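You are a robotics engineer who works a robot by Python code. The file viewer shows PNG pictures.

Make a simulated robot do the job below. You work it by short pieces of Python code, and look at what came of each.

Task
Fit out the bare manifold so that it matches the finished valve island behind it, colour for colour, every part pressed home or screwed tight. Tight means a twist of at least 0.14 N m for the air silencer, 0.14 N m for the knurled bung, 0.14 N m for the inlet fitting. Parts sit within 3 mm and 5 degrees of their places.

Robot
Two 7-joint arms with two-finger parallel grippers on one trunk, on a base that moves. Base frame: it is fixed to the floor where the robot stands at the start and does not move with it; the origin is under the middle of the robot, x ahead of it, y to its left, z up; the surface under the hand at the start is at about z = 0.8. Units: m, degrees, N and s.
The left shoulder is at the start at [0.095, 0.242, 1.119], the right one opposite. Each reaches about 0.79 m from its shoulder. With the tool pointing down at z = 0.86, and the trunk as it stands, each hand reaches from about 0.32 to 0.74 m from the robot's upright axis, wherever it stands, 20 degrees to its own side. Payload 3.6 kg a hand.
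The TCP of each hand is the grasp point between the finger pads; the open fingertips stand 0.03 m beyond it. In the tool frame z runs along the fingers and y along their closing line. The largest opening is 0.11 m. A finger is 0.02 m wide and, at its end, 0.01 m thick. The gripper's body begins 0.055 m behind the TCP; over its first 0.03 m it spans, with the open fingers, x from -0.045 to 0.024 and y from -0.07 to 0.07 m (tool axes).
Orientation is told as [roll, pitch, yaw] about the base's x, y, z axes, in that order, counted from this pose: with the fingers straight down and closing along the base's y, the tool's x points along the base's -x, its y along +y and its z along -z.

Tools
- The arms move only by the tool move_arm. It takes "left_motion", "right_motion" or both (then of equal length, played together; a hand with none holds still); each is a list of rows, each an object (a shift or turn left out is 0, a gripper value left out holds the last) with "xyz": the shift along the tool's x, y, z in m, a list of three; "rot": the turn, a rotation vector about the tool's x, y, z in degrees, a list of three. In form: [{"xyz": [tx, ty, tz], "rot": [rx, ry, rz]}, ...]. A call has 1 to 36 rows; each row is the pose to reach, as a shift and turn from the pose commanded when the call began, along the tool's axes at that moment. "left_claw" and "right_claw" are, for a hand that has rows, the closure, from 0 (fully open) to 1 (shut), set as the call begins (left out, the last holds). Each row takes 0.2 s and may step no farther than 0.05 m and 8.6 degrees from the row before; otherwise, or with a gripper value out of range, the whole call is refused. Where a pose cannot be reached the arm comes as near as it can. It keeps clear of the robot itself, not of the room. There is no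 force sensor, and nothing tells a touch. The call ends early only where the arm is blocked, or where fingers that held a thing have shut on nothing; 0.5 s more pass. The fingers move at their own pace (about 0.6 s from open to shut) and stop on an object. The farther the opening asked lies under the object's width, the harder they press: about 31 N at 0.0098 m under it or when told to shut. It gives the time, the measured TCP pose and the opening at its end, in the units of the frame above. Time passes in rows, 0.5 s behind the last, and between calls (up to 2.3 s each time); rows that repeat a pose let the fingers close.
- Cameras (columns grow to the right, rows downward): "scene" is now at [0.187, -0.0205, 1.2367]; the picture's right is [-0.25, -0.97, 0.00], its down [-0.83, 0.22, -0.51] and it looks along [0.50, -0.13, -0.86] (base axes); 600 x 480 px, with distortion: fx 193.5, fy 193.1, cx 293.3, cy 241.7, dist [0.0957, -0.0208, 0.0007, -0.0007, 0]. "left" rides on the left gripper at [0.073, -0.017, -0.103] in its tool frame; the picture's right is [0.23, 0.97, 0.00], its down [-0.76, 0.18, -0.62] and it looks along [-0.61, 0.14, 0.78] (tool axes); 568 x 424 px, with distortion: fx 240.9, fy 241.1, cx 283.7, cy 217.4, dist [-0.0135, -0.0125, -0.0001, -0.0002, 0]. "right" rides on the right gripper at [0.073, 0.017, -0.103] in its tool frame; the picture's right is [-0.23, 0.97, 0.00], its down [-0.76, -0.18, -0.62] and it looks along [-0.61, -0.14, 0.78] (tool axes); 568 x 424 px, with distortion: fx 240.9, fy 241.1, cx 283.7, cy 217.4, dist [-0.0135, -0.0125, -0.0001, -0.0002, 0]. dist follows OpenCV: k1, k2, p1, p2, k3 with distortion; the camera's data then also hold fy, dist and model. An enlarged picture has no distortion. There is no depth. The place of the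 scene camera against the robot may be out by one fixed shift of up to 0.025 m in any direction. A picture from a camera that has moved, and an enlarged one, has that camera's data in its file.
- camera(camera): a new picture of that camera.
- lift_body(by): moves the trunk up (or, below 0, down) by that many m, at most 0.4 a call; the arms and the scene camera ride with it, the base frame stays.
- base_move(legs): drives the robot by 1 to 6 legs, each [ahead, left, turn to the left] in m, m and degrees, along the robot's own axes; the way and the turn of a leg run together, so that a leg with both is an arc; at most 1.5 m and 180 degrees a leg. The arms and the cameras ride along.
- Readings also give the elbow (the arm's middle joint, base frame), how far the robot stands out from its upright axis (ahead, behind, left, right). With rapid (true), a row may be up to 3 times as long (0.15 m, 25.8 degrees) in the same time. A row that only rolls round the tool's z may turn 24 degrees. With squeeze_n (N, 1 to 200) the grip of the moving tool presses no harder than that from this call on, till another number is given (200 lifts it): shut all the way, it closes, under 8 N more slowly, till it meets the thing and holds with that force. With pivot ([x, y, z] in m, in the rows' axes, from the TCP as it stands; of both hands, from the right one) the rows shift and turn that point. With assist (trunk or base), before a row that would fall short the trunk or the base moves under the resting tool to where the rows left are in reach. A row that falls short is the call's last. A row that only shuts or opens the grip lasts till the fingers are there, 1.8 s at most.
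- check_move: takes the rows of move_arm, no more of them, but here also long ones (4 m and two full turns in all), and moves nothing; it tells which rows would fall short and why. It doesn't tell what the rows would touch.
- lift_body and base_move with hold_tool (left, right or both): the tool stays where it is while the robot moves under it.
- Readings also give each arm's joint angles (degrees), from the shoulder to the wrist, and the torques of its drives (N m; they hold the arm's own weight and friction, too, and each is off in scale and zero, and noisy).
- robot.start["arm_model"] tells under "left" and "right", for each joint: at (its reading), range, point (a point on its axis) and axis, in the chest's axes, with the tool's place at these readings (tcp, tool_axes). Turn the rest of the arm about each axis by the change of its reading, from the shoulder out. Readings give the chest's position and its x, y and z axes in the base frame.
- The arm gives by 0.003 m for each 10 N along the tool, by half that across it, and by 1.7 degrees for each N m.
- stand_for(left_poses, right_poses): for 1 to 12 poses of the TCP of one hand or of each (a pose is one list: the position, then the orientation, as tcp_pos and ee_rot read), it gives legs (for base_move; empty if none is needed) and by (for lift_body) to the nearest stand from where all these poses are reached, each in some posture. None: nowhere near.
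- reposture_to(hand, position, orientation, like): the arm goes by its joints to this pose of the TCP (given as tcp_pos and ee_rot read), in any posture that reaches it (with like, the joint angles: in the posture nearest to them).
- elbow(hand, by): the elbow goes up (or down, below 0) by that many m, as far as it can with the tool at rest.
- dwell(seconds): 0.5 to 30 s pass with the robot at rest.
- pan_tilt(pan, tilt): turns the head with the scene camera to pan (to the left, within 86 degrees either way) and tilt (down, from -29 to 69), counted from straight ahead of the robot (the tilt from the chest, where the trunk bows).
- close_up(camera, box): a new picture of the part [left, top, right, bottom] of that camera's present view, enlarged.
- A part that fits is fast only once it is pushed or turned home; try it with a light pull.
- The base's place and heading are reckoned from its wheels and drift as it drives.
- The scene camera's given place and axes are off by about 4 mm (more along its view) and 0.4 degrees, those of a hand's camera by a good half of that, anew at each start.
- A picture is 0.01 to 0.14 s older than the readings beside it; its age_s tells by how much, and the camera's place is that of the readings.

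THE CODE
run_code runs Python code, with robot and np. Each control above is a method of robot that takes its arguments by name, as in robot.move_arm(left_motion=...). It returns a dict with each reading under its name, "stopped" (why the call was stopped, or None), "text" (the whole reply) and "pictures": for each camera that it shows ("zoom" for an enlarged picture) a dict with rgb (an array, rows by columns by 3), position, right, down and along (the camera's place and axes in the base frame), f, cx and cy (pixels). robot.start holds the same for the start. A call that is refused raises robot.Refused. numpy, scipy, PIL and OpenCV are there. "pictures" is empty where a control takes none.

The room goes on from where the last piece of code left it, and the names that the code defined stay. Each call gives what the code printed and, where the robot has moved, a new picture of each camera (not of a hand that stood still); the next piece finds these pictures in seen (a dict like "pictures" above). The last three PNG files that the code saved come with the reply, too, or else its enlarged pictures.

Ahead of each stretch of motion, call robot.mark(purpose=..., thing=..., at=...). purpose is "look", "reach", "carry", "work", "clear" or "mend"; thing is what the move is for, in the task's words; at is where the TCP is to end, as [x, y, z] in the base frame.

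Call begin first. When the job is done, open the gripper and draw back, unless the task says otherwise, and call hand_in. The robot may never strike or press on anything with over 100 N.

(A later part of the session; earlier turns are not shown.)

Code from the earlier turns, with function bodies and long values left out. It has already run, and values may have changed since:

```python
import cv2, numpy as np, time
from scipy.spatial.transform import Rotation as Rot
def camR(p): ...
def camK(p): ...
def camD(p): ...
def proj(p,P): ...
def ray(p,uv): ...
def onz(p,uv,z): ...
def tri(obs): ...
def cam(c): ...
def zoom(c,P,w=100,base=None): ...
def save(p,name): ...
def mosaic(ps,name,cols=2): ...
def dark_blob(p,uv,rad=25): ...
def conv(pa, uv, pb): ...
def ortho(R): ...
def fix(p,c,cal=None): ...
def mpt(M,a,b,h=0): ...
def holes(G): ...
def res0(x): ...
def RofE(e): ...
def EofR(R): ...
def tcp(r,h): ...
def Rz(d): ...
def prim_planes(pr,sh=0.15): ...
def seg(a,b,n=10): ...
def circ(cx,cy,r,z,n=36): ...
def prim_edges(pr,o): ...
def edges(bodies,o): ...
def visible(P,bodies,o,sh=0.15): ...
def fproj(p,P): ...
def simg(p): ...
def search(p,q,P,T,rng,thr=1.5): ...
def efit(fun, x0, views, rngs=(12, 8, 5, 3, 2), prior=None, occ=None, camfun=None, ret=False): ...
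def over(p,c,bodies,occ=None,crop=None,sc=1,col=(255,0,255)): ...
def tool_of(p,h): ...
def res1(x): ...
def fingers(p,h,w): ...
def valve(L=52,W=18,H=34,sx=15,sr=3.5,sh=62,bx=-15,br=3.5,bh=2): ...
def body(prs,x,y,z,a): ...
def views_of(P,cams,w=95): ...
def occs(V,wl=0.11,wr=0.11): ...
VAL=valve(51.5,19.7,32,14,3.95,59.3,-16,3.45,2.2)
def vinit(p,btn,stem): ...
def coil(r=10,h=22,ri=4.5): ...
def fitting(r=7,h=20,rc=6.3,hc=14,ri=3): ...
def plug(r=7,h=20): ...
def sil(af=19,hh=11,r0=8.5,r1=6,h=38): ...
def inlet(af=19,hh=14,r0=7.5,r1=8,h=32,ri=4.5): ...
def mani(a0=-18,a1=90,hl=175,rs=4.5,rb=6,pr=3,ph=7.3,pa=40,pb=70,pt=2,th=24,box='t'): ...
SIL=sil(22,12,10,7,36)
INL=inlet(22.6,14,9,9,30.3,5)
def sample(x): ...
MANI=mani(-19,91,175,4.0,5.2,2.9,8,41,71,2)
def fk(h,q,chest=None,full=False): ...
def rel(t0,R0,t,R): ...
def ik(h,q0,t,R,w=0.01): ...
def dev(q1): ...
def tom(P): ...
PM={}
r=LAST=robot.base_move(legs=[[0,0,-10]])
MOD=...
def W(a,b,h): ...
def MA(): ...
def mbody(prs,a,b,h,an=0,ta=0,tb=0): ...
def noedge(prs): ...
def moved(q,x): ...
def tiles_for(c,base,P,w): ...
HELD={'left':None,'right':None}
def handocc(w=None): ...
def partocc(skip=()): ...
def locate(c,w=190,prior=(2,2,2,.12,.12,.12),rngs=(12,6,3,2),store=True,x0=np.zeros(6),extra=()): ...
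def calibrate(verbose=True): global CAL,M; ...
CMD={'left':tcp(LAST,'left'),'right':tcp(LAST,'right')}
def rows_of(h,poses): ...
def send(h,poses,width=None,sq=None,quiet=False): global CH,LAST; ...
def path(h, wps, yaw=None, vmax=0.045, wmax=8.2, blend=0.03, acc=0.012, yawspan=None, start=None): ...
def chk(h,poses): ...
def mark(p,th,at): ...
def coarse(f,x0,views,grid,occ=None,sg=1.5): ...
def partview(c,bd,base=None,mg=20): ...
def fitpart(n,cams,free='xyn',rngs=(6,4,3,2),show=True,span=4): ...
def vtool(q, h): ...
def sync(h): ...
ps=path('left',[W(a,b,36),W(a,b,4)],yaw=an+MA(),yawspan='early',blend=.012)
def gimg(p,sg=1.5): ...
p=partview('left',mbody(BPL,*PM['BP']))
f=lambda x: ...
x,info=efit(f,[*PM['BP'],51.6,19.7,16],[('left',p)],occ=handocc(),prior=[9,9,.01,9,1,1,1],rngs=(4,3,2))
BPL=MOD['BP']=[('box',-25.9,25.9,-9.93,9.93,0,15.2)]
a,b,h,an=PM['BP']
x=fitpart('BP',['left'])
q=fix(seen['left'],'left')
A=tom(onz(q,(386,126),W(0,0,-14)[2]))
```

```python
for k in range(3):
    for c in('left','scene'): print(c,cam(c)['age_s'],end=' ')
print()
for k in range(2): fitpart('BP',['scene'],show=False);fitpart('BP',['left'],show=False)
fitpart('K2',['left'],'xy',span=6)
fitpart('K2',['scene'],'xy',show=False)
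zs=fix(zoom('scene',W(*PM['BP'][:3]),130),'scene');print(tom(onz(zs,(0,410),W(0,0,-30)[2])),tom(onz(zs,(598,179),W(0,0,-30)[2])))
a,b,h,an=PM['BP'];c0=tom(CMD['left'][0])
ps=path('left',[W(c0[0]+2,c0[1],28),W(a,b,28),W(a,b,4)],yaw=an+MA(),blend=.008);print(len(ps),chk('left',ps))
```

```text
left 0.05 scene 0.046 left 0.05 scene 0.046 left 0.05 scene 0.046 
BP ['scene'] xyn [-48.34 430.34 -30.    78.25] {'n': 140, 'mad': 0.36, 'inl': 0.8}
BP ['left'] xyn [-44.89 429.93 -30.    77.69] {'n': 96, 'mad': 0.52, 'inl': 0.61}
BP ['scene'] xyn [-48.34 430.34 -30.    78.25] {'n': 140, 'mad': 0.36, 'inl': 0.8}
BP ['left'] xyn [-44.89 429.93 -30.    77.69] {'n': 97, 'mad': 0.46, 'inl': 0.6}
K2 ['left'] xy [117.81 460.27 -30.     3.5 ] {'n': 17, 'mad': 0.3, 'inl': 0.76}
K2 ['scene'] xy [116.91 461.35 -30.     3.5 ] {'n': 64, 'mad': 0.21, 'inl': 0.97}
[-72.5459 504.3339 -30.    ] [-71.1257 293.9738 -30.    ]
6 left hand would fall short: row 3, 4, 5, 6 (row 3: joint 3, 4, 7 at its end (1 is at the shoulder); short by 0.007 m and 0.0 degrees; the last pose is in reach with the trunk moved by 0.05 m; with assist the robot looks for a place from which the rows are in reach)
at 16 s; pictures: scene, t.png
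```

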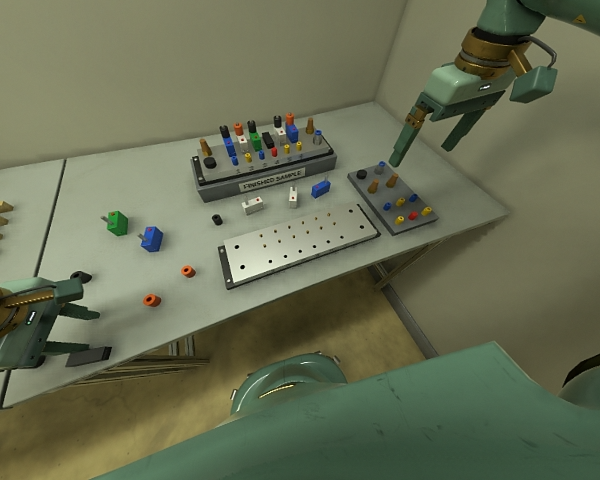

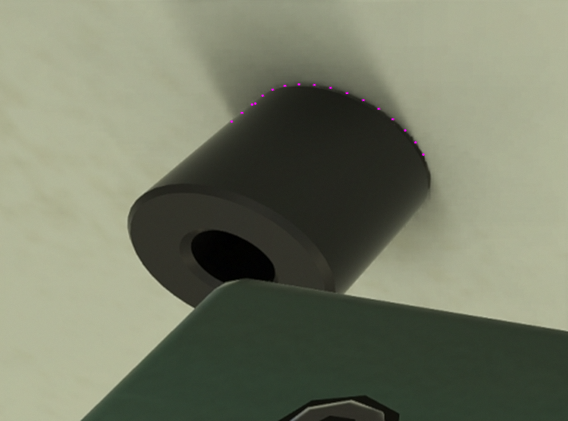

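```python
mark('mend','blanking plate',CMD['left'][0]+[0,0,.05])
r=LAST=robot.lift_body(by=0.05);print(r['text']);CH=(np.array(r['chest position']),ortho(np.array(r['chest axes']).T))
sync('left');sync('right')
fitpart('BP',['scene'],show=False);x=fitpart('BP',['left'])
```

```text
t: 17.0
left_tcp_pos: [0.3859, 0.2524, 0.8822]
left_ee_rot: [0.2, 0.0, 74.9]
left_width: 0.0427
left_joint angles: [74.9, 77.9, -85.6, 134.7, 101.6, -95.9, 171.8]
left_joint torques: [7.69, 3.43, 6.46, 3.19, -0.05, -0.01, 0.06]
left_elbow: [0.256, 0.5045, 1.1324]
right_tcp_pos: [0.3958, -0.4352, 1.0477]
right_ee_rot: [0.0, 0.0, -3.3]
right_width: 0.1099
right_joint angles: [105.9, 67.1, -85.2, 105.8, 138.8, -124.1, 76.1]
right_joint torques: [14.63, -0.79, 7.53, -0.46, 0.05, -0.07, 0.19]
right_elbow: [0.131, -0.5505, 1.1887]
trunk travel left (down, up): [-0.286, 0.477]
robot x, y, heading: [-0.0, -0.0032, -9.8]
stands out: [0.514, 0.295, 0.606, 0.585]
chest position: [0.0581, -0.0114, 1.1727]
chest axes: [[0.9723, -0.1684, -0.162], [0.1707, 0.9853, 0.0001], [0.1596, -0.0277, 0.9868]]
head pan, tilt: [-14.5, 59.0]
BP ['scene'] xyn [-48.   430.46 -30.    78.11] {'n': 143, 'mad': 0.27, 'inl': 0.82}
BP ['left'] xyn [-45.79 430.32 -30.    78.26] {'n': 112, 'mad': 0.31, 'inl': 0.8}
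at 17 s; pictures: scene, right, left, t.png
```

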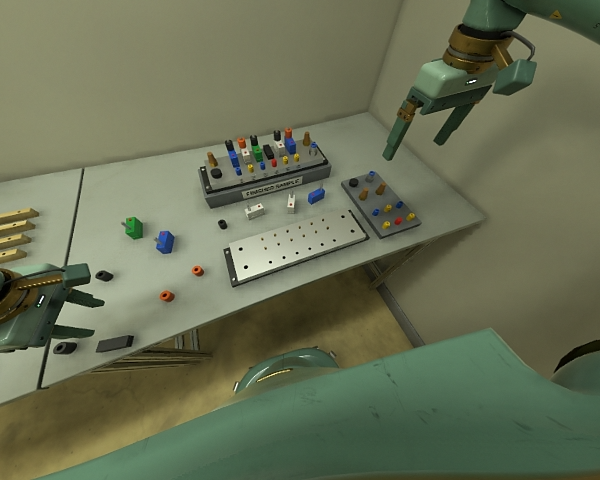

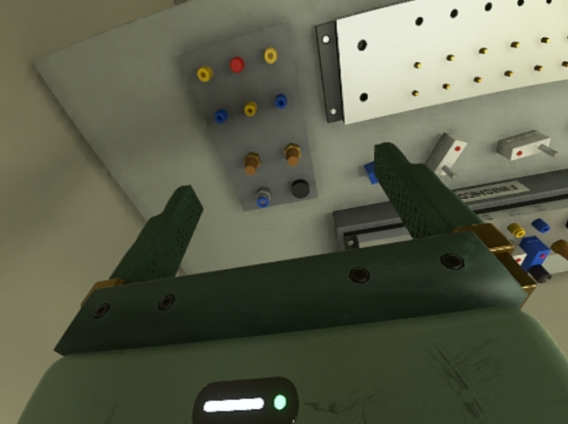

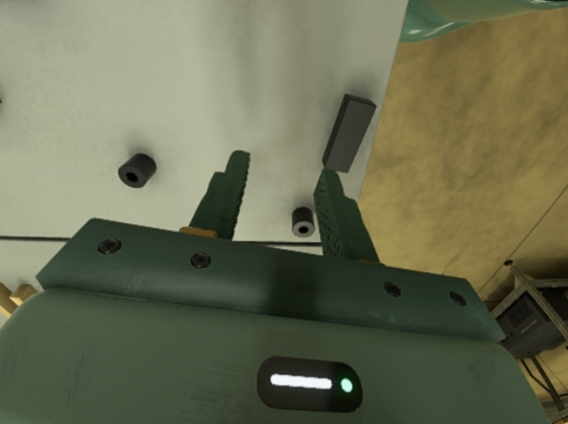

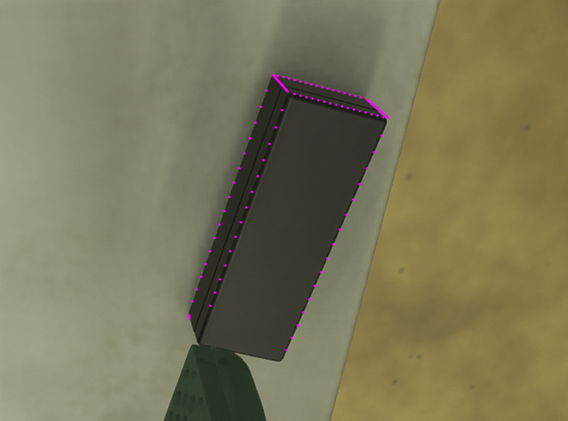

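```python
PM['BP']=x;a,b,h,an=x;a-=0.5
ps=path('left',[W(a,b,42),W(a,b,4)],yaw=an+MA(),blend=.01,yawspan='early');c=chk('left',ps+[(W(a,b,30),75),(W(56,-18,70),-3.3),(W(56,-18,23),-3.3)]);print(c)
if c.startswith('every'):
    mark('reach','blanking plate',W(a,b,4))
    send('left',path('left',[W(a,b,44),W(a,b,26)],yaw=an+MA(),blend=.01,yawspan='early',acc=.008))
    x=fitpart('BP',['left']);print(tom(tool_of(cam('left'),'left')[0]))
```

```text
left hand would fall short: row 3, 4, 5, 6, 7, 8 (row 3: joint 3, 7 at its end (1 is at the shoulder); short by 0.019 m and 0.0 degrees; another posture of the arm reaches the last pose; with assist the robot looks for a place from which the rows are in reach)
at 17 s; pictures: scene
```

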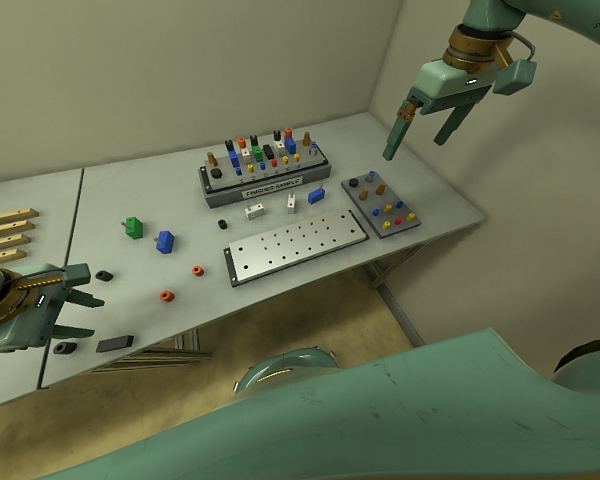

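```python
yw=an+MA()-90
ps=path('left',[W(a,b,44),W(a,b,26)],yaw=yw,blend=.01,yawspan='early',acc=.008);c=chk('left',ps+[(W(a,b,4),yw),(W(a,b,30),yw),(W(56,-18,70),-93.3),(W(56,-18,23),-93.3)]);print(len(ps),c)
if c.startswith('every'):
    mark('mend','blanking plate',W(a,b,4))
    send('left',ps,width=72)
    fitpart('BP',['left'],'xyzn');x=fitpart('BP',['left']);print(tom(tool_of(cam('left'),'left')[0]))
```

```text
13 every row is in reach
t 19.8 cmd [-46.3 430.3  26. ] -15.0 read-cmd [-1.   0.  -0.8] [0.0, 0.0, -15.1] w 0.0725 j7 87.1 tq [5.08, 3.46, 5.72, 3.42, -0.15, 0.14, 0.03]
BP ['left'] xyzn [-44.88 429.7  -31.63  78.26] {'n': 114, 'mad': 0.41, 'inl': 0.83}
BP ['left'] xyn [-45.47 429.94 -30.    78.18] {'n': 74, 'mad': 0.38, 'inl': 0.77}
[-46.6208 430.6273  25.6832]
at 20 s; pictures: scene, left, t.png
```

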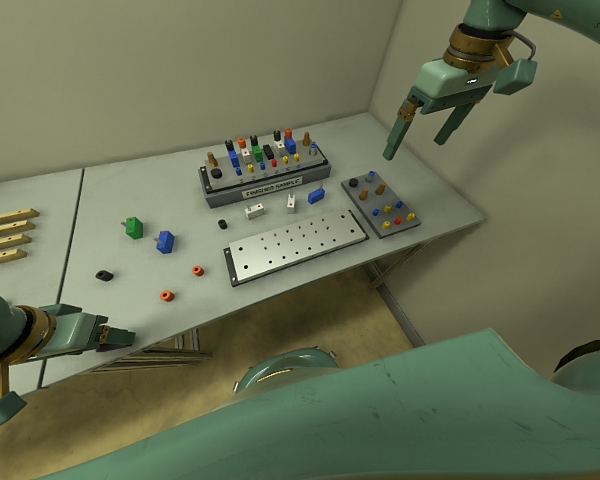

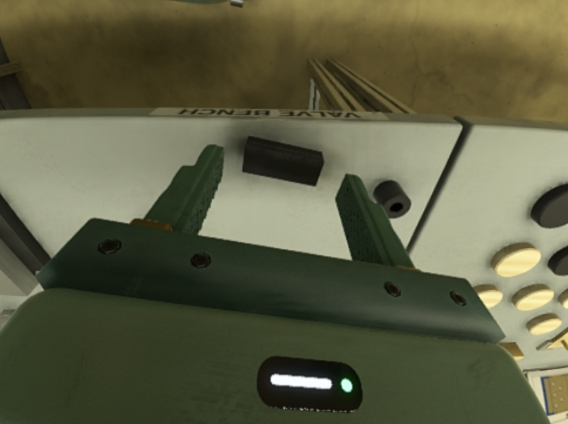

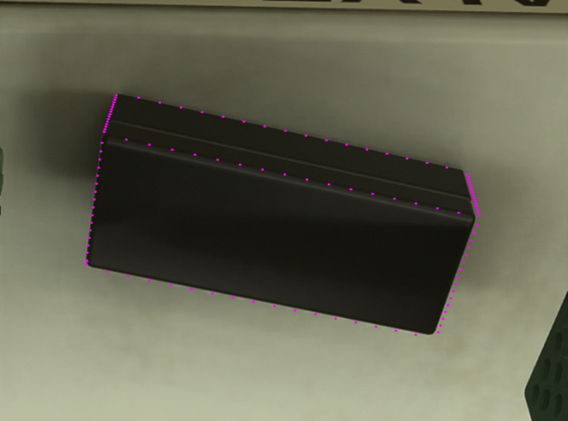

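```python
def shift(d): return Rz(MA())@np.array(d,float)/1e3
def line(h,tgt,n,yaw=None):
    t0,y0=CMD[h]; yaw=y0 if yaw is None else yaw; u=(np.arange(n)+1)/n; u=0.5*u+0.5*(1-np.cos(np.pi*u))/2
    return [(t0+(tgt-t0)*k,y0+(yaw-y0)*k) for k in u]
def descend(h,tgt,n,yaw=None):
    # sideways part is done in the first half
    t0,y0=CMD[h]; yaw=y0 if yaw is None else yaw; u=(np.arange(n)+1)/n; z=0.5*u+0.5*(1-np.cos(np.pi*u))/2; s=np.clip(u*2,0,1)
    return [(t0+(tgt-t0)*np.array([a,a,b]),y0+(yaw-y0)*a) for a,b in zip(s,z)]
def grip(h,width=0,sq=None,n=1): return send(h,[CMD[h]]*n,width=width,sq=sq)
def inhand(h,x0=None,prior=(3,.3,1.5,.3,1,1),pic=None,rngs=(6,4,3,2),co=True,name='t.png'):
    n,tl,Rl=HELD[h]; base=cam(h); t,R=tool_of(base,h); p=pic or partview(h,(MOD[n],t+R@tl,R@Rl),base)
    f=lambda x:[(MOD[n],t+R@(tl+x[:3]/1e3),R@Rot.from_rotvec(x[3:],degrees=True).as_matrix()@Rl)]
    w=LAST[h+'_width']*500; oc=[([('box',-10.3,10.3,w-.6,w+10,-60,29,''),('box',-10.3,10.3,-w-10,-w+.6,-60,29,''),('box',-10.5,10.5,w,w+15,-60,2,''),('box',-10.5,10.5,-w-15,-w,-60,2,''),('box',-20,14,-70,70,-85,-55,'')],t,R)]
    x=np.zeros(6)
    if co: x=coarse(f,x,[(h,p)],[np.arange(-3,3.1,.5),[-1,-.5,0,.5,1]],oc)
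    x,info=efit(f,x,[(h,p)],occ=oc,prior=prior,rngs=rngs); _,tp,Rp=f(x)[0]; HELD[h]=(n,R.T@(tp-t),R.T@Rp)
    print('in hand',n,(HELD[h][1]*1e3).round(2),'axis',np.degrees(HELD[h][2][:2,2]).round(2),'change',x.round(2),info)
    im=over(p,h,f(x),occ=oc); inhand.im=im
    if name: save(im,name)
    return x
def take(h,n,x):
    t,R=tool_of(cam(h),h); _,tp,Rp=mbody(None,*x); tl=R.T@(tp-t); tl[1]=0; Rl=R.T@Rp
    an=np.degrees(np.arctan2(Rl[1,0],Rl[0,0])); an=round(an/30)*30; HELD[h]=(n,tl,Rz(an)@np.diag([1.,-1,-1]))
x=np.array([-45.0,429.75,-31.3,78.2]);PM['BP']=x
tv=tom(tool_of(cam('left'),'left')[0]);tgt=CMD['left'][0]+shift(np.array([x[0],x[1],x[2]+33.5])-tv)
mark('reach','blanking plate',tgt)
send('left',descend('left',tgt,4));grip('left')
take('left','BP',x);inhand('left')
```

```text
t 21.1 cmd [-44.7 429.4   2.5] -15.0 read-cmd [-0.6  1.  -0.8] [0.0, 0.0, -15.0] w 0.0725 j7 86.2 tq [6.67, 4.79, 6.05, 4.25, -0.13, 0.05, 0.08]
t 22.1 cmd [-44.7 429.4   2.5] -15.0 read-cmd [-0.5  1.2 -0.9] [0.0, 0.1, -15.0] w 0.0514 j7 86.1 tq [5.54, 4.54, 5.83, 3.97, -0.13, 0.02, 0.03]
in hand BP [-0.3   1.   33.67] axis [-0.7   0.02] change [-0.02  1.    0.8   0.02  0.7  -0.11] {'n': 48, 'mad': 0.06, 'inl': 1.0}
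at 22 s; pictures: scene, left, t.png
```

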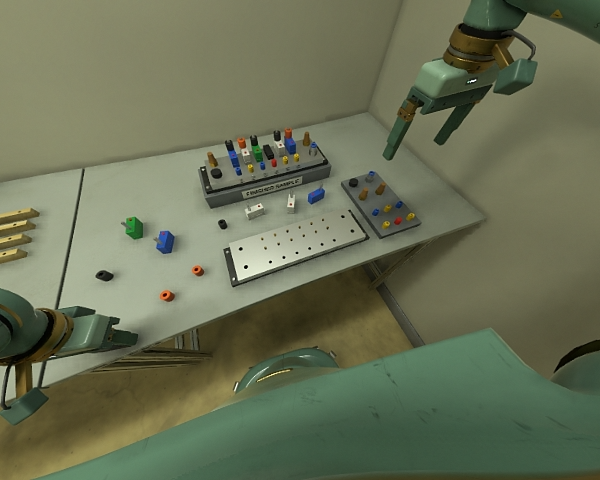

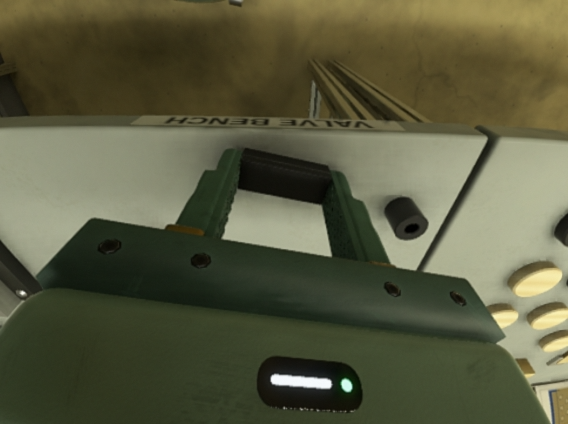

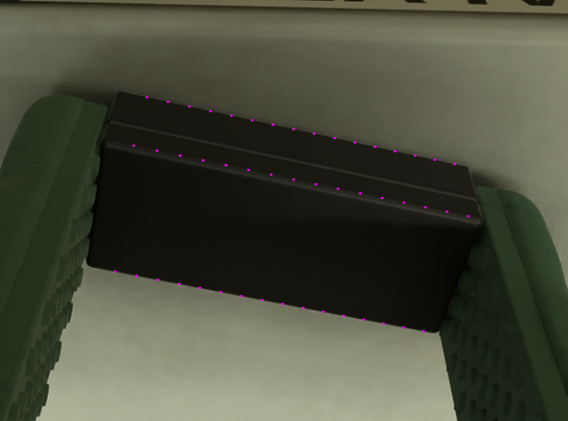

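```python
p=partview('left',(BPL,)+(lambda t,R:(t+R@np.array([-.28,0,32.87])/1e3,R@HELD['left'][2]))(*tool_of(cam('left'),'left')))
q=fix(p,'left');t,R=tool_of(p,'left')
for uv,z in[((119,92),33.7),((469,167),33.7),((85,264),18.5),((439,334),18.5)]:
    o=R.T@(q['position']-t); d=R.T@ray(q,uv); print(((o+d*(z/1e3-o[2])/d[2])*1000).round(2))
HELD['left'][1][1]=0
def held_pose(h,q):
    t,R=vtool(q,h); n,tl,Rl=HELD[h]; Rm=Rz(-MA())@R@Rl
    return np.r_[tom(t+R@tl),np.degrees(np.arctan2(Rm[1,0],Rm[0,0])),np.degrees(Rm[:2,2])]
def tcp_for(h,abh,yaw): return W(*abh)-RofE([0,0,yaw])@HELD[h][1]
yw=MA()-90;T=tcp_for('left',(56,-18,15),yw);c0=tom(CMD['left'][0])
mark('carry','blanking plate',tcp_for('left',(56,-18,0),yw))
send('left',path('left',[W(c0[0]+5,c0[1]-2,65),T+[0,0,.028],T],yaw=yw,acc=.01))
x,info,tl,base=locate('left');print(x,info,len(tl));print(held_pose('left',tl[0]))
mosaic([over(t_,None,[mbody(MANI,0,0,0)],occ=handocc()) for t_ in tl],'t.png',3)
xs,info,tls,_=locate('scene',w=120);print(xs,info);xr,info,tlr,_=locate('right',w=130);print(xr,info)
```

```text
[  8.94 -25.46  33.7 ]
[ 9.18 26.09 33.7 ]
[-10.37 -25.77  18.5 ]
[-10.52  26.24  18.5 ]
t 25.8 cmd [ 56.  -17.7  48.7] -93.3 read-cmd [-2.1  1.8  0.1] [-0.1, 0.0, -93.3] w 0.0514 j7 32.6 tq [14.39, -3.59, 7.08, 3.65, -0.1, -0.03, 0.04]
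[-2.2562  0.2906  0.8561 -0.0621 -0.0166 -0.0448] {'n': 813, 'mad': 0.52} 4
[ 53.5529 -16.2309  16.0367   0.0535   0.1321  -0.7938]
[ 0.1788  0.1025 -0.0571 -0.0362  0.0459 -0.0071] {'n': 916, 'mad': 0.12}
[ 0.0265  0.3007  0.1966  0.0353 -0.0002  0.116 ] {'n': 826, 'mad': 0.24}
at 26 s; pictures: scene, left, t.png
```

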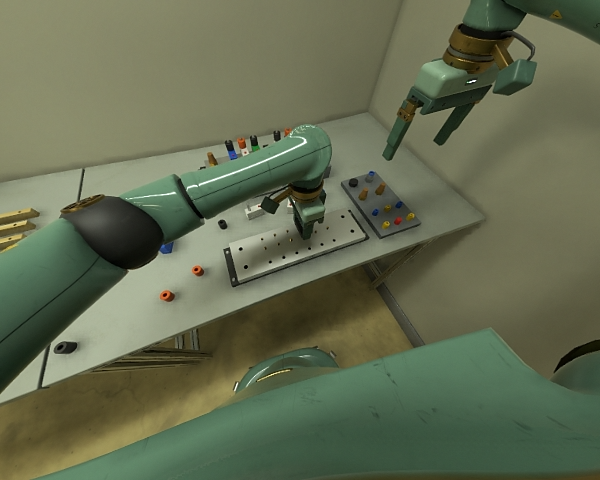

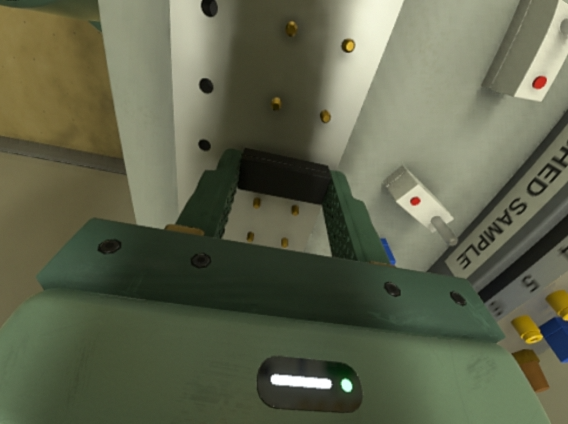

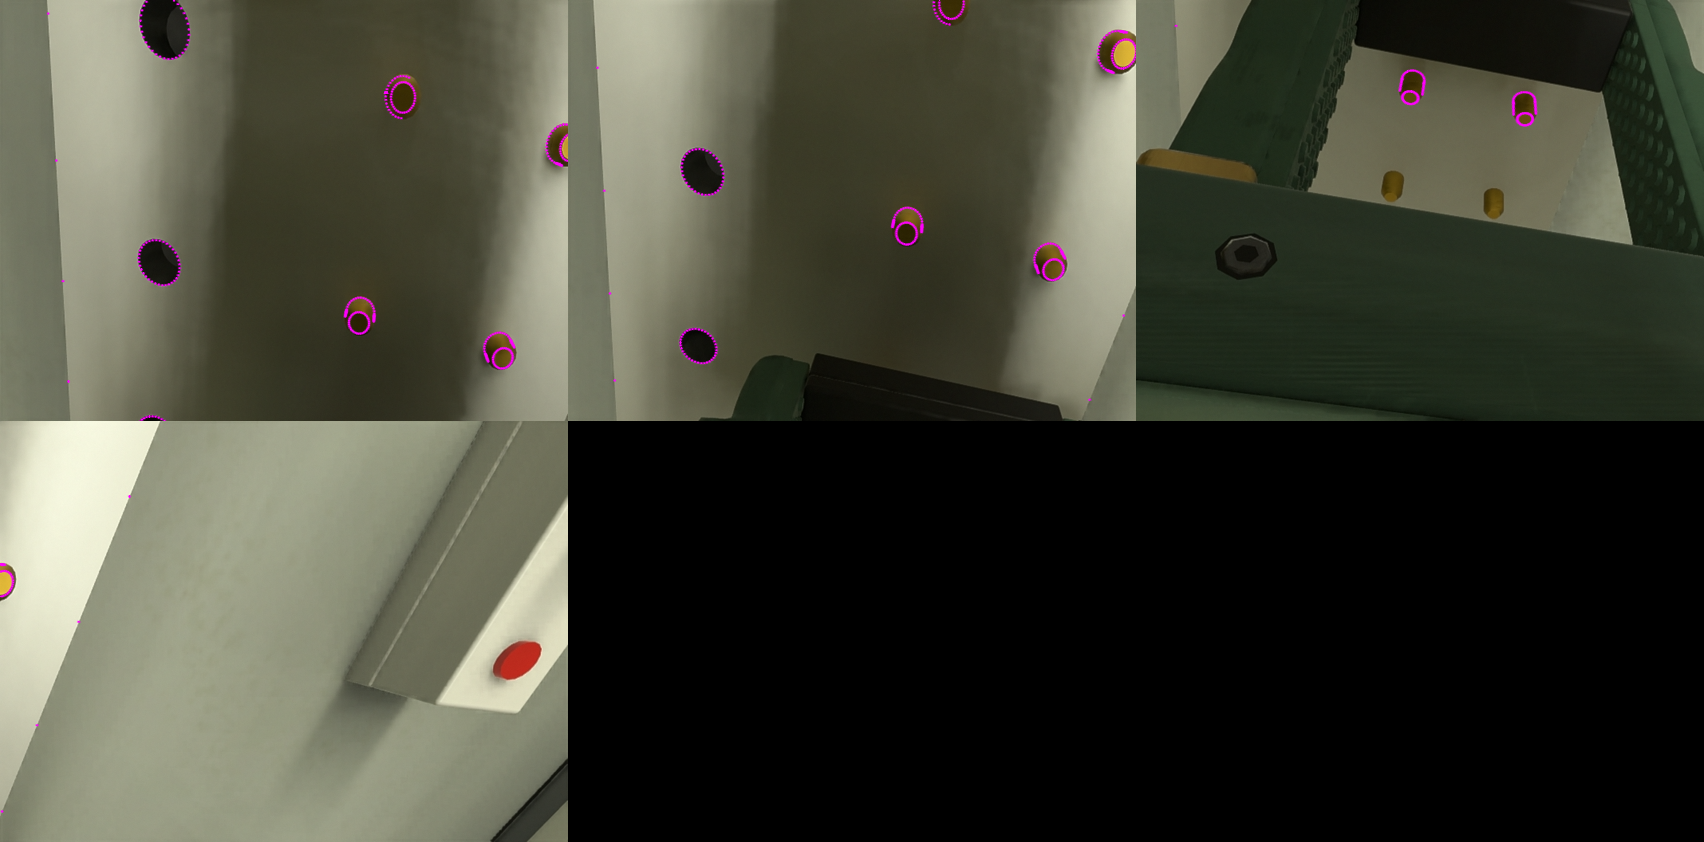

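```python
def fing_at(t,R,w,e=''):
    w=w*500
    return [([('box',-10.3,10.3,w-.4,w+10.3,-60,29.5,''),('box',-10.3,10.3,-w-10.3,-w+.4,-60,29.5,''),('box',-10.5,10.5,w,w+15,-60,2,''),('box',-10.5,10.5,-w-15,-w,-60,2,''),('box',-45,16,-70,70,-110,-55,'')],t,R)]
def located_view(c,bd,x,base): return moved(fix(partview(c,bd,base),c),x)
def align(h,others=('scene',),prior=(1.5,.5,1.0,.2,.6,.6),store=True,name='t.png',extra=(),pr=(2,2,2,.15,.15,.15)):
    x,info,tl,base=locate(h,store=store,extra=extra,prior=pr,rngs=(16,10,6,3,2)); print('loc',h,x.round(2),info)
    t,R=vtool(moved(fix(base,h),x),h); n,tl0,Rl=HELD[h]
    f=lambda y:[(MOD[n],t+R@(tl0+y[:3]/1e3),R@Rot.from_rotvec(y[3:],degrees=True).as_matrix()@Rl)]
    V=[(None,located_view(h,f(np.zeros(6))[0],x,base))]
    for c in others:
        xc,ic,_,bc=locate(c,w=120,store=False,prior=(1.5,1.5,1.5,.12,.12,.12),rngs=(6,3,2)); print('loc',c,xc.round(2),ic); V.append((None,located_view(c,f(np.zeros(6))[0],xc,bc)))
    oc=fing_at(t,R,LAST[h+'_width'])+partocc()+[mbody([('box',-19,91,-175,175,-30,-.8,'')],0,0,0)]
    y,info=efit(f,np.zeros(6),V,occ=oc,prior=prior,rngs=(7,5,3,2)); _,tp,Rp=f(y)[0]; HELD[h]=(n,R.T@(tp-t),R.T@Rp)
    Rm=Rz(-MA())@Rp; pose=np.r_[tom(tp),np.degrees(np.arctan2(Rm[1,0],Rm[0,0])),np.degrees(Rm[:2,2])]
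    print(n,'pose',pose.round(2),'in hand',(HELD[h][1]*1e3).round(2),'change',y.round(2),info)
    if name: mosaic([over(p,None,f(y),occ=oc,crop=420) for c,p in V],name,len(V))
    align.tool=tom(t); align.V=V; align.oc=oc
    return pose
HELD['left']=('BP',np.array([-.6,.27,33.7])/1e3,Rz(np.degrees(np.arctan2(HELD['left'][2][1,0],HELD['left'][2][0,0])))@np.diag([1.,-1,-1]))
pose=align('left',('scene','right'),store=False)
```

```text
loc left [-2.3   0.42  0.79 -0.11 -0.03 -0.04] {'n': 817, 'mad': 0.54}
loc scene [ 0.16  0.09 -0.06 -0.03  0.04 -0.01] {'n': 916, 'mad': 0.12}
loc right [-0.04  0.18  0.01  0.06 -0.02  0.13] {'n': 1091, 'mad': 0.27}
BP pose [ 53.61 -15.93  16.92   0.06   0.1    0.48] in hand [-0.01  0.07 32.78] change [ 0.59 -0.2  -0.92 -0.   -0.53  0.  ] {'n': 98, 'mad': 0.34, 'inl': 0.91}
at 26 s; pictures: t.png
```

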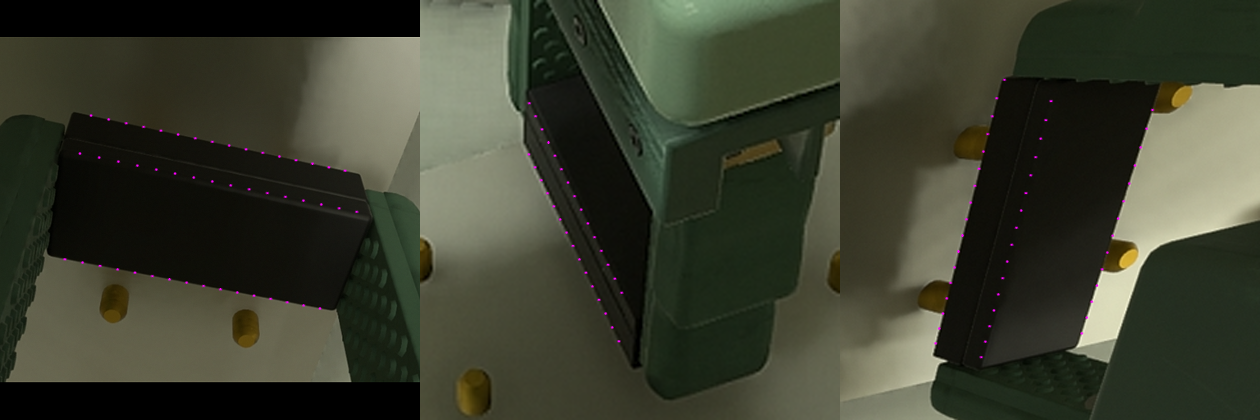

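```python
REF={}
def setref(h): REF[h]=dict(off=align.tool-tom(CMD[h][0]),tq=np.array(LAST[h+'_joint torques']),rd=tom(LAST[h+'_tcp_pos'])-tom(CMD[h][0]))
def force(h):
    P,R,pts,axs=fk(h,LAST[h+'_joint angles'],full=True); J=np.cross(axs,P+R[:,2]*0.03-pts); w=1/np.array([1,1,.6,.6,.15,.15,.15])
    return np.linalg.lstsq(J*w[:,None],(np.array(LAST[h+'_joint torques'])-REF[h]['tq'])*w,rcond=None)[0]
def state(h,part=True,name='t.png',extra=()):
    x,info,tl,base=locate(h,store=False,extra=extra,rngs=(16,10,6,3,2),prior=(2,2,2,.2,.2,.2)); q=moved(fix(base,h),x); t,R=vtool(q,h)
    d=tom(t)-tom(CMD[h][0])-REF[h]['off']; d2=tom(LAST[h+'_tcp_pos'])-tom(CMD[h][0])-REF[h]['rd']
    print('  give vis',d.round(2),'read',d2.round(2),'F',force(h).round(0),info,'tool',tom(t).round(2)); state.q=q; state.d=d; state.x=x; state.base=base
    if part and HELD[h]:
        pose=held_pose(h,q); print('  part if not slipped',pose.round(2)); n,tl0,Rl=HELD[h]
        f=lambda y:[(MOD[n],t+R@(tl0+y[:3]/1e3),R@Rot.from_rotvec(y[3:],degrees=True).as_matrix()@Rl)]; oc=fing_at(t,R,LAST[h+'_width'])+partocc()+[mbody([('box',-19,91,-175,175,-30,-1.5,'')],0,0,0)]
        p=located_view(h,f(np.zeros(6))[0],x,base); y,info=efit(f,np.zeros(6),[(None,p)],occ=oc,prior=(.1,.1,3,.1,.3,.3),rngs=(8,5,3,2)); print('  slip',y.round(2),info); state.slip=y
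        if name: mosaic([over(p,None,f(np.zeros(6)),occ=oc,crop=480),partview('scene',f(y)[0])],name)
        return pose
setref('left')
HOME=CMD['left'][0]+shift([56-53.75,-18+15.95,-16.8])
mark('carry','blanking plate',HOME)
t1=HOME+[0,0,.0105]
send('left',line('left',t1,3)+[(HOME+[0,0,z/1e3],CMD['left'][1]) for z in(8.5,6.5,4.5,2.5)])
state('left')
```

```text
t 28.2 cmd [ 58.2 -19.7  34.4] -93.3 read-cmd [-2.5  1.6 -1. ] [-0.1, 0.1, -93.3] w 0.0514 j7 30.1 tq [14.7, -6.17, 6.98, 4.72, 0.01, 0.42, 0.05]
  give vis [ 0.03 -0.2  -0.33] read [-0.32 -0.24 -1.1 ] F [-1. -3.  0.] {'n': 831, 'mad': 0.51} tool [ 55.89 -18.19  35.08]
  part if not slipped [ 55.93 -18.26   2.29   0.13   0.05   0.62]
  slip [-0.08  0.    0.14 -0.    0.16  0.02] {'n': 46, 'mad': 0.3, 'inl': 0.7}
at 28 s; pictures: scene, left, t.png
```

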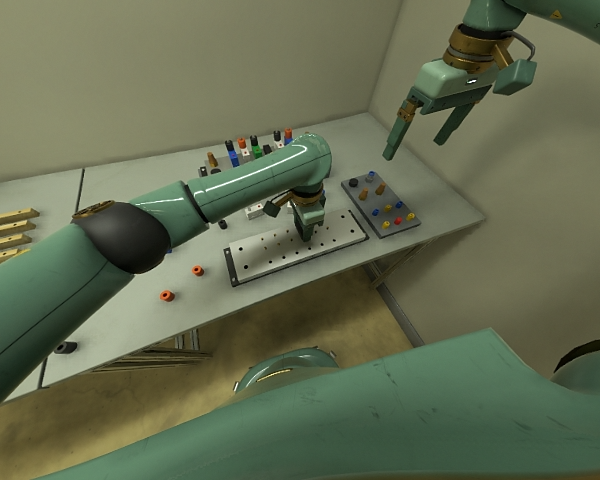

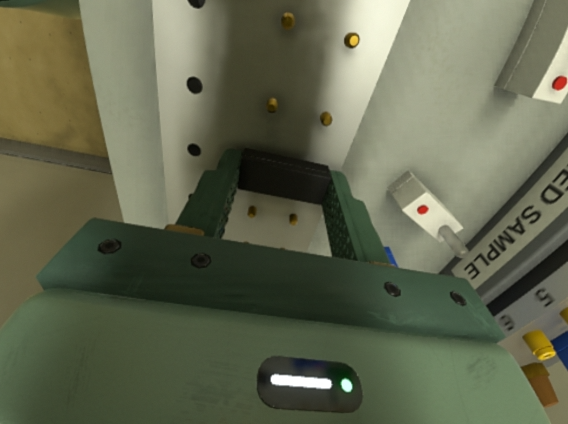

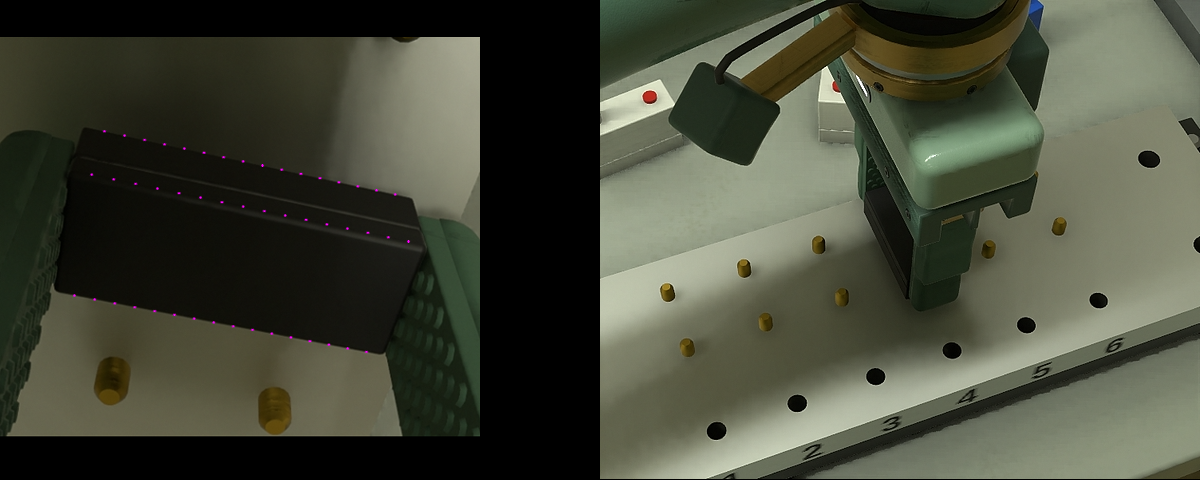

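```python
def zrows(h,zs): return [(HOME+[0,0,z/1e3],CMD[h][1]) for z in zs]
mark('work','blanking plate',HOME)
send('left',zrows('left',[0.5,-1.5,-3.5,-5,-6]));state('left')
```

```text
t 29.3 cmd [ 58.2 -19.7  25.9] -93.3 read-cmd [-1.4  1.2  5.7] [0.0, 0.0, -93.3] w 0.0514 j7 29.4 tq [8.97, -4.91, 4.34, 2.27, -0.39, 1.04, -0.05]
  give vis [0.22 0.03 6.  ] read [ 0.71 -0.58  5.6 ] F [  2.  -8. -16.] {'n': 499, 'mad': 0.54} tool [ 56.07 -17.97  32.91]
  part if not slipped [ 56.14 -18.03   0.12   0.09  -0.     0.62]
  slip [-0.11  0.    0.43 -0.    1.34  0.07] {'n': 46, 'mad': 0.3, 'inl': 1.0}
at 29 s; pictures: scene, t.png
```

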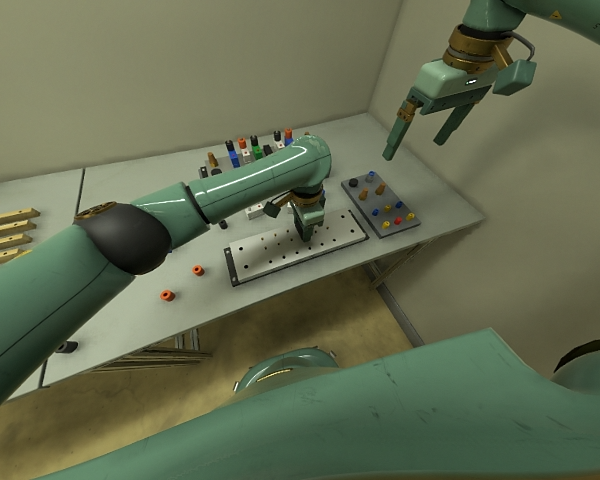

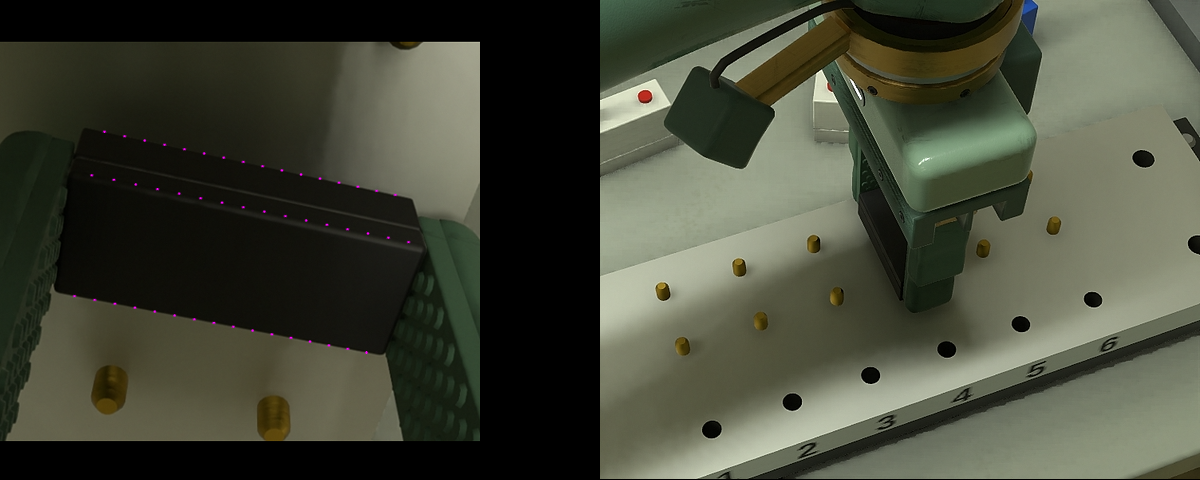

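```python
send('left',zrows('left',[-3,0,1.5]));state('left')
```

```text
t 30.1 cmd [ 58.2 -19.7  33.4] -93.3 read-cmd [-1.4  1.2 -1.7] [-0.1, 0.0, -93.3] w 0.0514 j7 29.8 tq [17.7, -5.97, 8.78, 5.05, -0.13, 0.61, 0.05]
  give vis [ 0.26  0.04 -1.51] read [ 0.71 -0.58 -1.8 ] F [ 0. -4.  6.] {'n': 492, 'mad': 0.51} tool [ 56.11 -17.95  32.89]
  part if not slipped [ 56.15 -18.03   0.11   0.1    0.06   0.64]
  slip [-0.11  0.    0.43 -0.    1.35  0.07] {'n': 45, 'mad': 0.34, 'inl': 1.0}
at 30 s; pictures: scene, t.png
```

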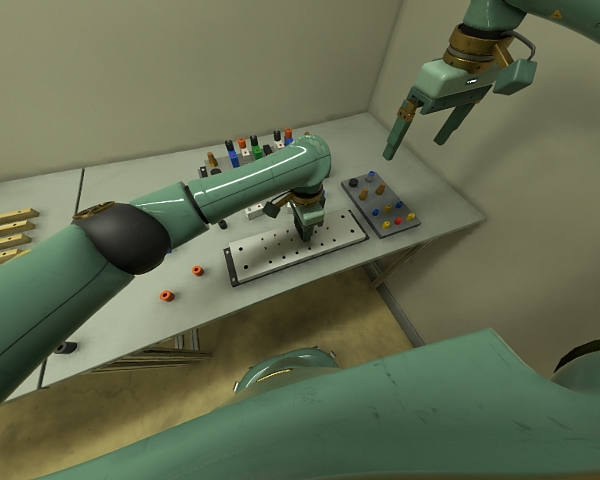

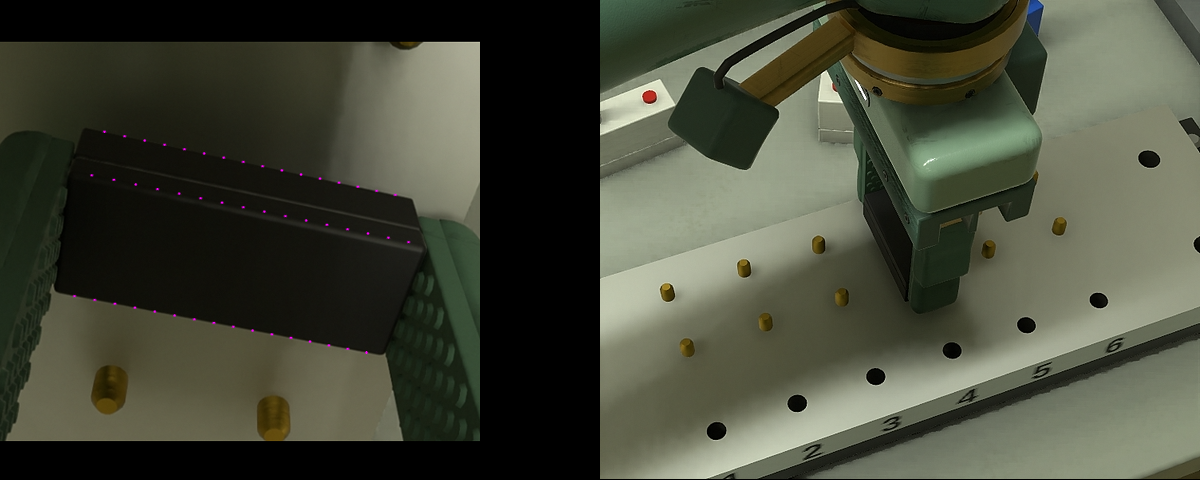

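```python
NAME=dict(BP='blanking plate',B1='blue valve',B2='blue valve',W1='white valve',W2='white valve',G='green valve',K1='black coil',K2='black coil',K3='black coil',O1='orange coil',O2='orange coil',bung='knurled bung',inlet='inlet fitting',sil1='air silencer',sil2='air silencer',FB1='blue fitting',FB2='blue fitting',FY1='yellow fitting',FY2='yellow fitting',FY3='yellow fitting',FR='red plug')
DONE=[]
def release(h,place,width):
    n=HELD[h][0]; mark('clear',NAME[n],CMD[h][0]); send(h,[CMD[h]],width=width,quiet=True)
    PM[n]=np.array(place,float); HELD[h]=None; DONE.append(n); CMD[h]=(CMD[h][0]+shift(REF[h]['off']),CMD[h][1]); REF[h]['off']=np.zeros(3)
def go(h,wps,yaw,purpose,thing,width=None,at=None,**kw):
    ps=path(h,[W(*w) for w in wps],yaw=yaw,**kw); c=chk(h,ps[::-1][::1+len(ps)//36][::-1])
    if not c.startswith('every'): raise RuntimeError(c)
    mark(purpose,thing,W(*(at if at is not None else wps[-1]))); return send(h,ps,width=width)
def here(h): return tom(CMD[h][0])
calibrate()
print(chk('left',[(W(56,-18,80),-93),(W(162,328,10),-16.6),(W(100,200,80),-100),(W(56,90,30),-183),(W(237,399,70),-184),(W(237,399,8),-184),(W(150,200,80),-100),(W(56,18,30),-3.3),(W(182,82,70),4),(W(182,82,8),4)]))
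release('left',[56,-18,0,0],64)
a,b,h,an=PM['B1'];c0=here('left')
go('left',[(c0[0],c0[1],85),(a,b,85),(a,b,52)],an+MA()-180,'reach','blue valve',at=(a,b,10))
x=fitpart('B1',['left'],'xyzn');print(tom(tool_of(cam('left'),'left')[0]))
```

```text
M [ 0.3632 -0.185   0.831  -0.058 ] -3.3243945482669077 [0.0005 0.0004 0.0014 0.0013] finger [0.0095 0.0551 0.0273]
[[-0.0017  0.0067 -0.0023  0.0105  0.0021  0.0119]
 [-0.002  -0.0083 -0.0014  0.001   0.0027  0.002 ]
 [-0.0037  0.0001  0.0019  0.0015 -0.0006  0.0027]]
scene 10.6 [ 1.28  0.66  0.38 -0.07  0.16 -0.05]
left 10.6 [ 0.73 -0.59  0.51  0.01  0.07 -0.08]
right 10.6 [ 0.96 -0.35 -1.2   0.06  0.02  0.02]
left 25.8 [-0.99  0.1   0.64  0.03 -0.01 -0.07]
scene 25.8 [ 0.15  0.11 -0.03 -0.02  0.03 -0.01]
right 25.8 [ 0.89  0.03 -0.01  0.06  0.08  0.09]
every row is in reach
t 34.0 cmd [162.  327.8  52. ] -16.7 read-cmd [ 1.9 -1.7 -1.1] [-0.1, 0.1, -16.7] w 0.0642 j7 79.0 tq [14.38, 0.83, 7.96, 2.9, -0.19, 0.14, 0.04]
B1 ['left'] xyzn [163.1  327.15 -30.84 166.68] {'n': 248, 'mad': 0.34, 'inl': 0.75}
[164.1364 326.6248  50.5231]
at 34 s; pictures: scene, left, t.png
```

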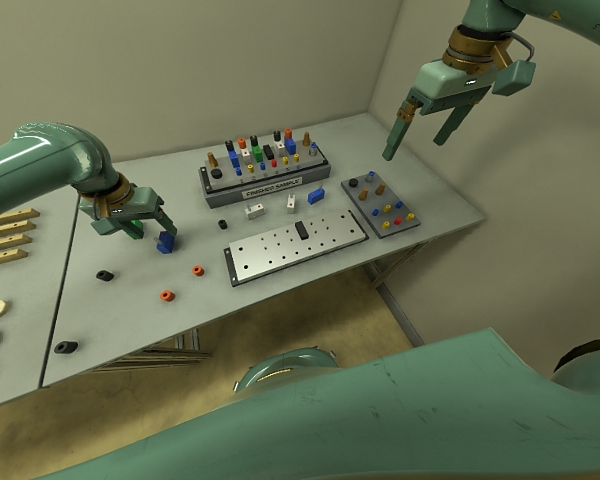

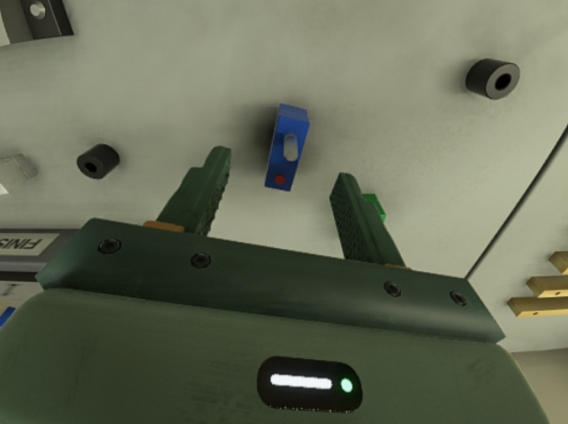

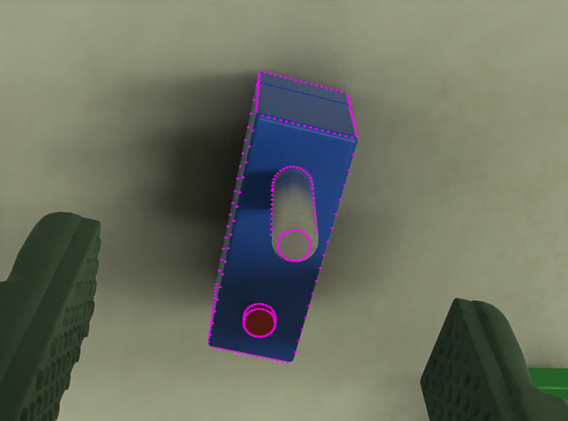

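```python
def pick(h,n,x,dz,yaw=None,width=None,rows=5,sq=None,check=True):
    PM[n]=np.array(x); tv=tom(tool_of(cam(h),h)[0]); tgt=CMD[h][0]+shift(np.array([x[0],x[1],x[2]+dz])-tv)
    mark('reach',NAME[n],tgt); send(h,descend(h,tgt,rows,yaw),width=width,quiet=True)
    x2=fitpart(n,[h],'xyzn' if MOD[n] in(VAL,SIL,INL) else 'xyz',show=False,span=3)
    if fitpart.info['n']<30 or np.linalg.norm(x2[:2]-x[:2])>3.5: raise RuntimeError('part not where expected')
    grip(h,sq=sq); take(h,n,x2); inhand(h,co=False,rngs=(10,6,4,2))
def carry(h,abh,yaw,zc,**kw):
    n=HELD[h][0]; T=tom(tcp_for(h,abh,yaw)); c0=here(h)
    go(h,[(c0[0],c0[1],zc),(T[0],T[1],max(zc,T[2]+12)),T],yaw,'carry',NAME[n],acc=.01,**kw)
pick('left','B1',x,40,yaw=x[3]+MA()-180,width=38)
carry('left',(56,90,15),MA()-180,85)
pose=align('left',('scene','right'))
```

```text
B1 ['left'] xyzn [162.52 327.88 -30.33 166.46] {'n': 232, 'mad': 0.36, 'inl': 0.73}
t 36.1 cmd [161.  328.4  10.6] -16.6 read-cmd [-0.4 -0.5 -1.3] [-0.1, 0.2, -16.7] w 0.0187 j7 75.4 tq [15.5, 1.97, 8.13, 3.15, -0.03, 0.01, 0.08]
in hand B1 [-0.79 -0.21 40.3 ] axis [0.08 0.35] change [ 0.31 -0.21  0.13  0.35 -0.07 -0.61] {'n': 222, 'mad': 0.28, 'inl': 0.75}
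t 41.5 cmd [56.8 89.8 55.3] -183.3 read-cmd [ 1.2 -2.2 -1.7] [0.0, -0.1, 177.0] w 0.0187 j7 -45.8 tq [14.25, -2.96, 7.04, 4.8, -0.3, 0.07, 0.15]
loc left [ 1.04 -0.79  1.35 -0.08  0.02  0.02] {'n': 1141, 'mad': 0.26}
loc scene [ 0.28  0.05 -0.04 -0.02  0.03 -0.02] {'n': 1052, 'mad': 0.13}
loc right [ 0.37 -0.61 -0.71  0.1   0.04  0.09] {'n': 1503, 'mad': 0.28}
B1 pose [58.28 87.48 14.45  0.7   0.21 -0.23] in hand [-0.77 -0.16 40.17] change [ 0.02  0.05 -0.13 -0.08 -0.03  0.14] {'n': 377, 'mad': 0.25, 'inl': 0.81}
at 42 s; pictures: scene, left, t.png
```

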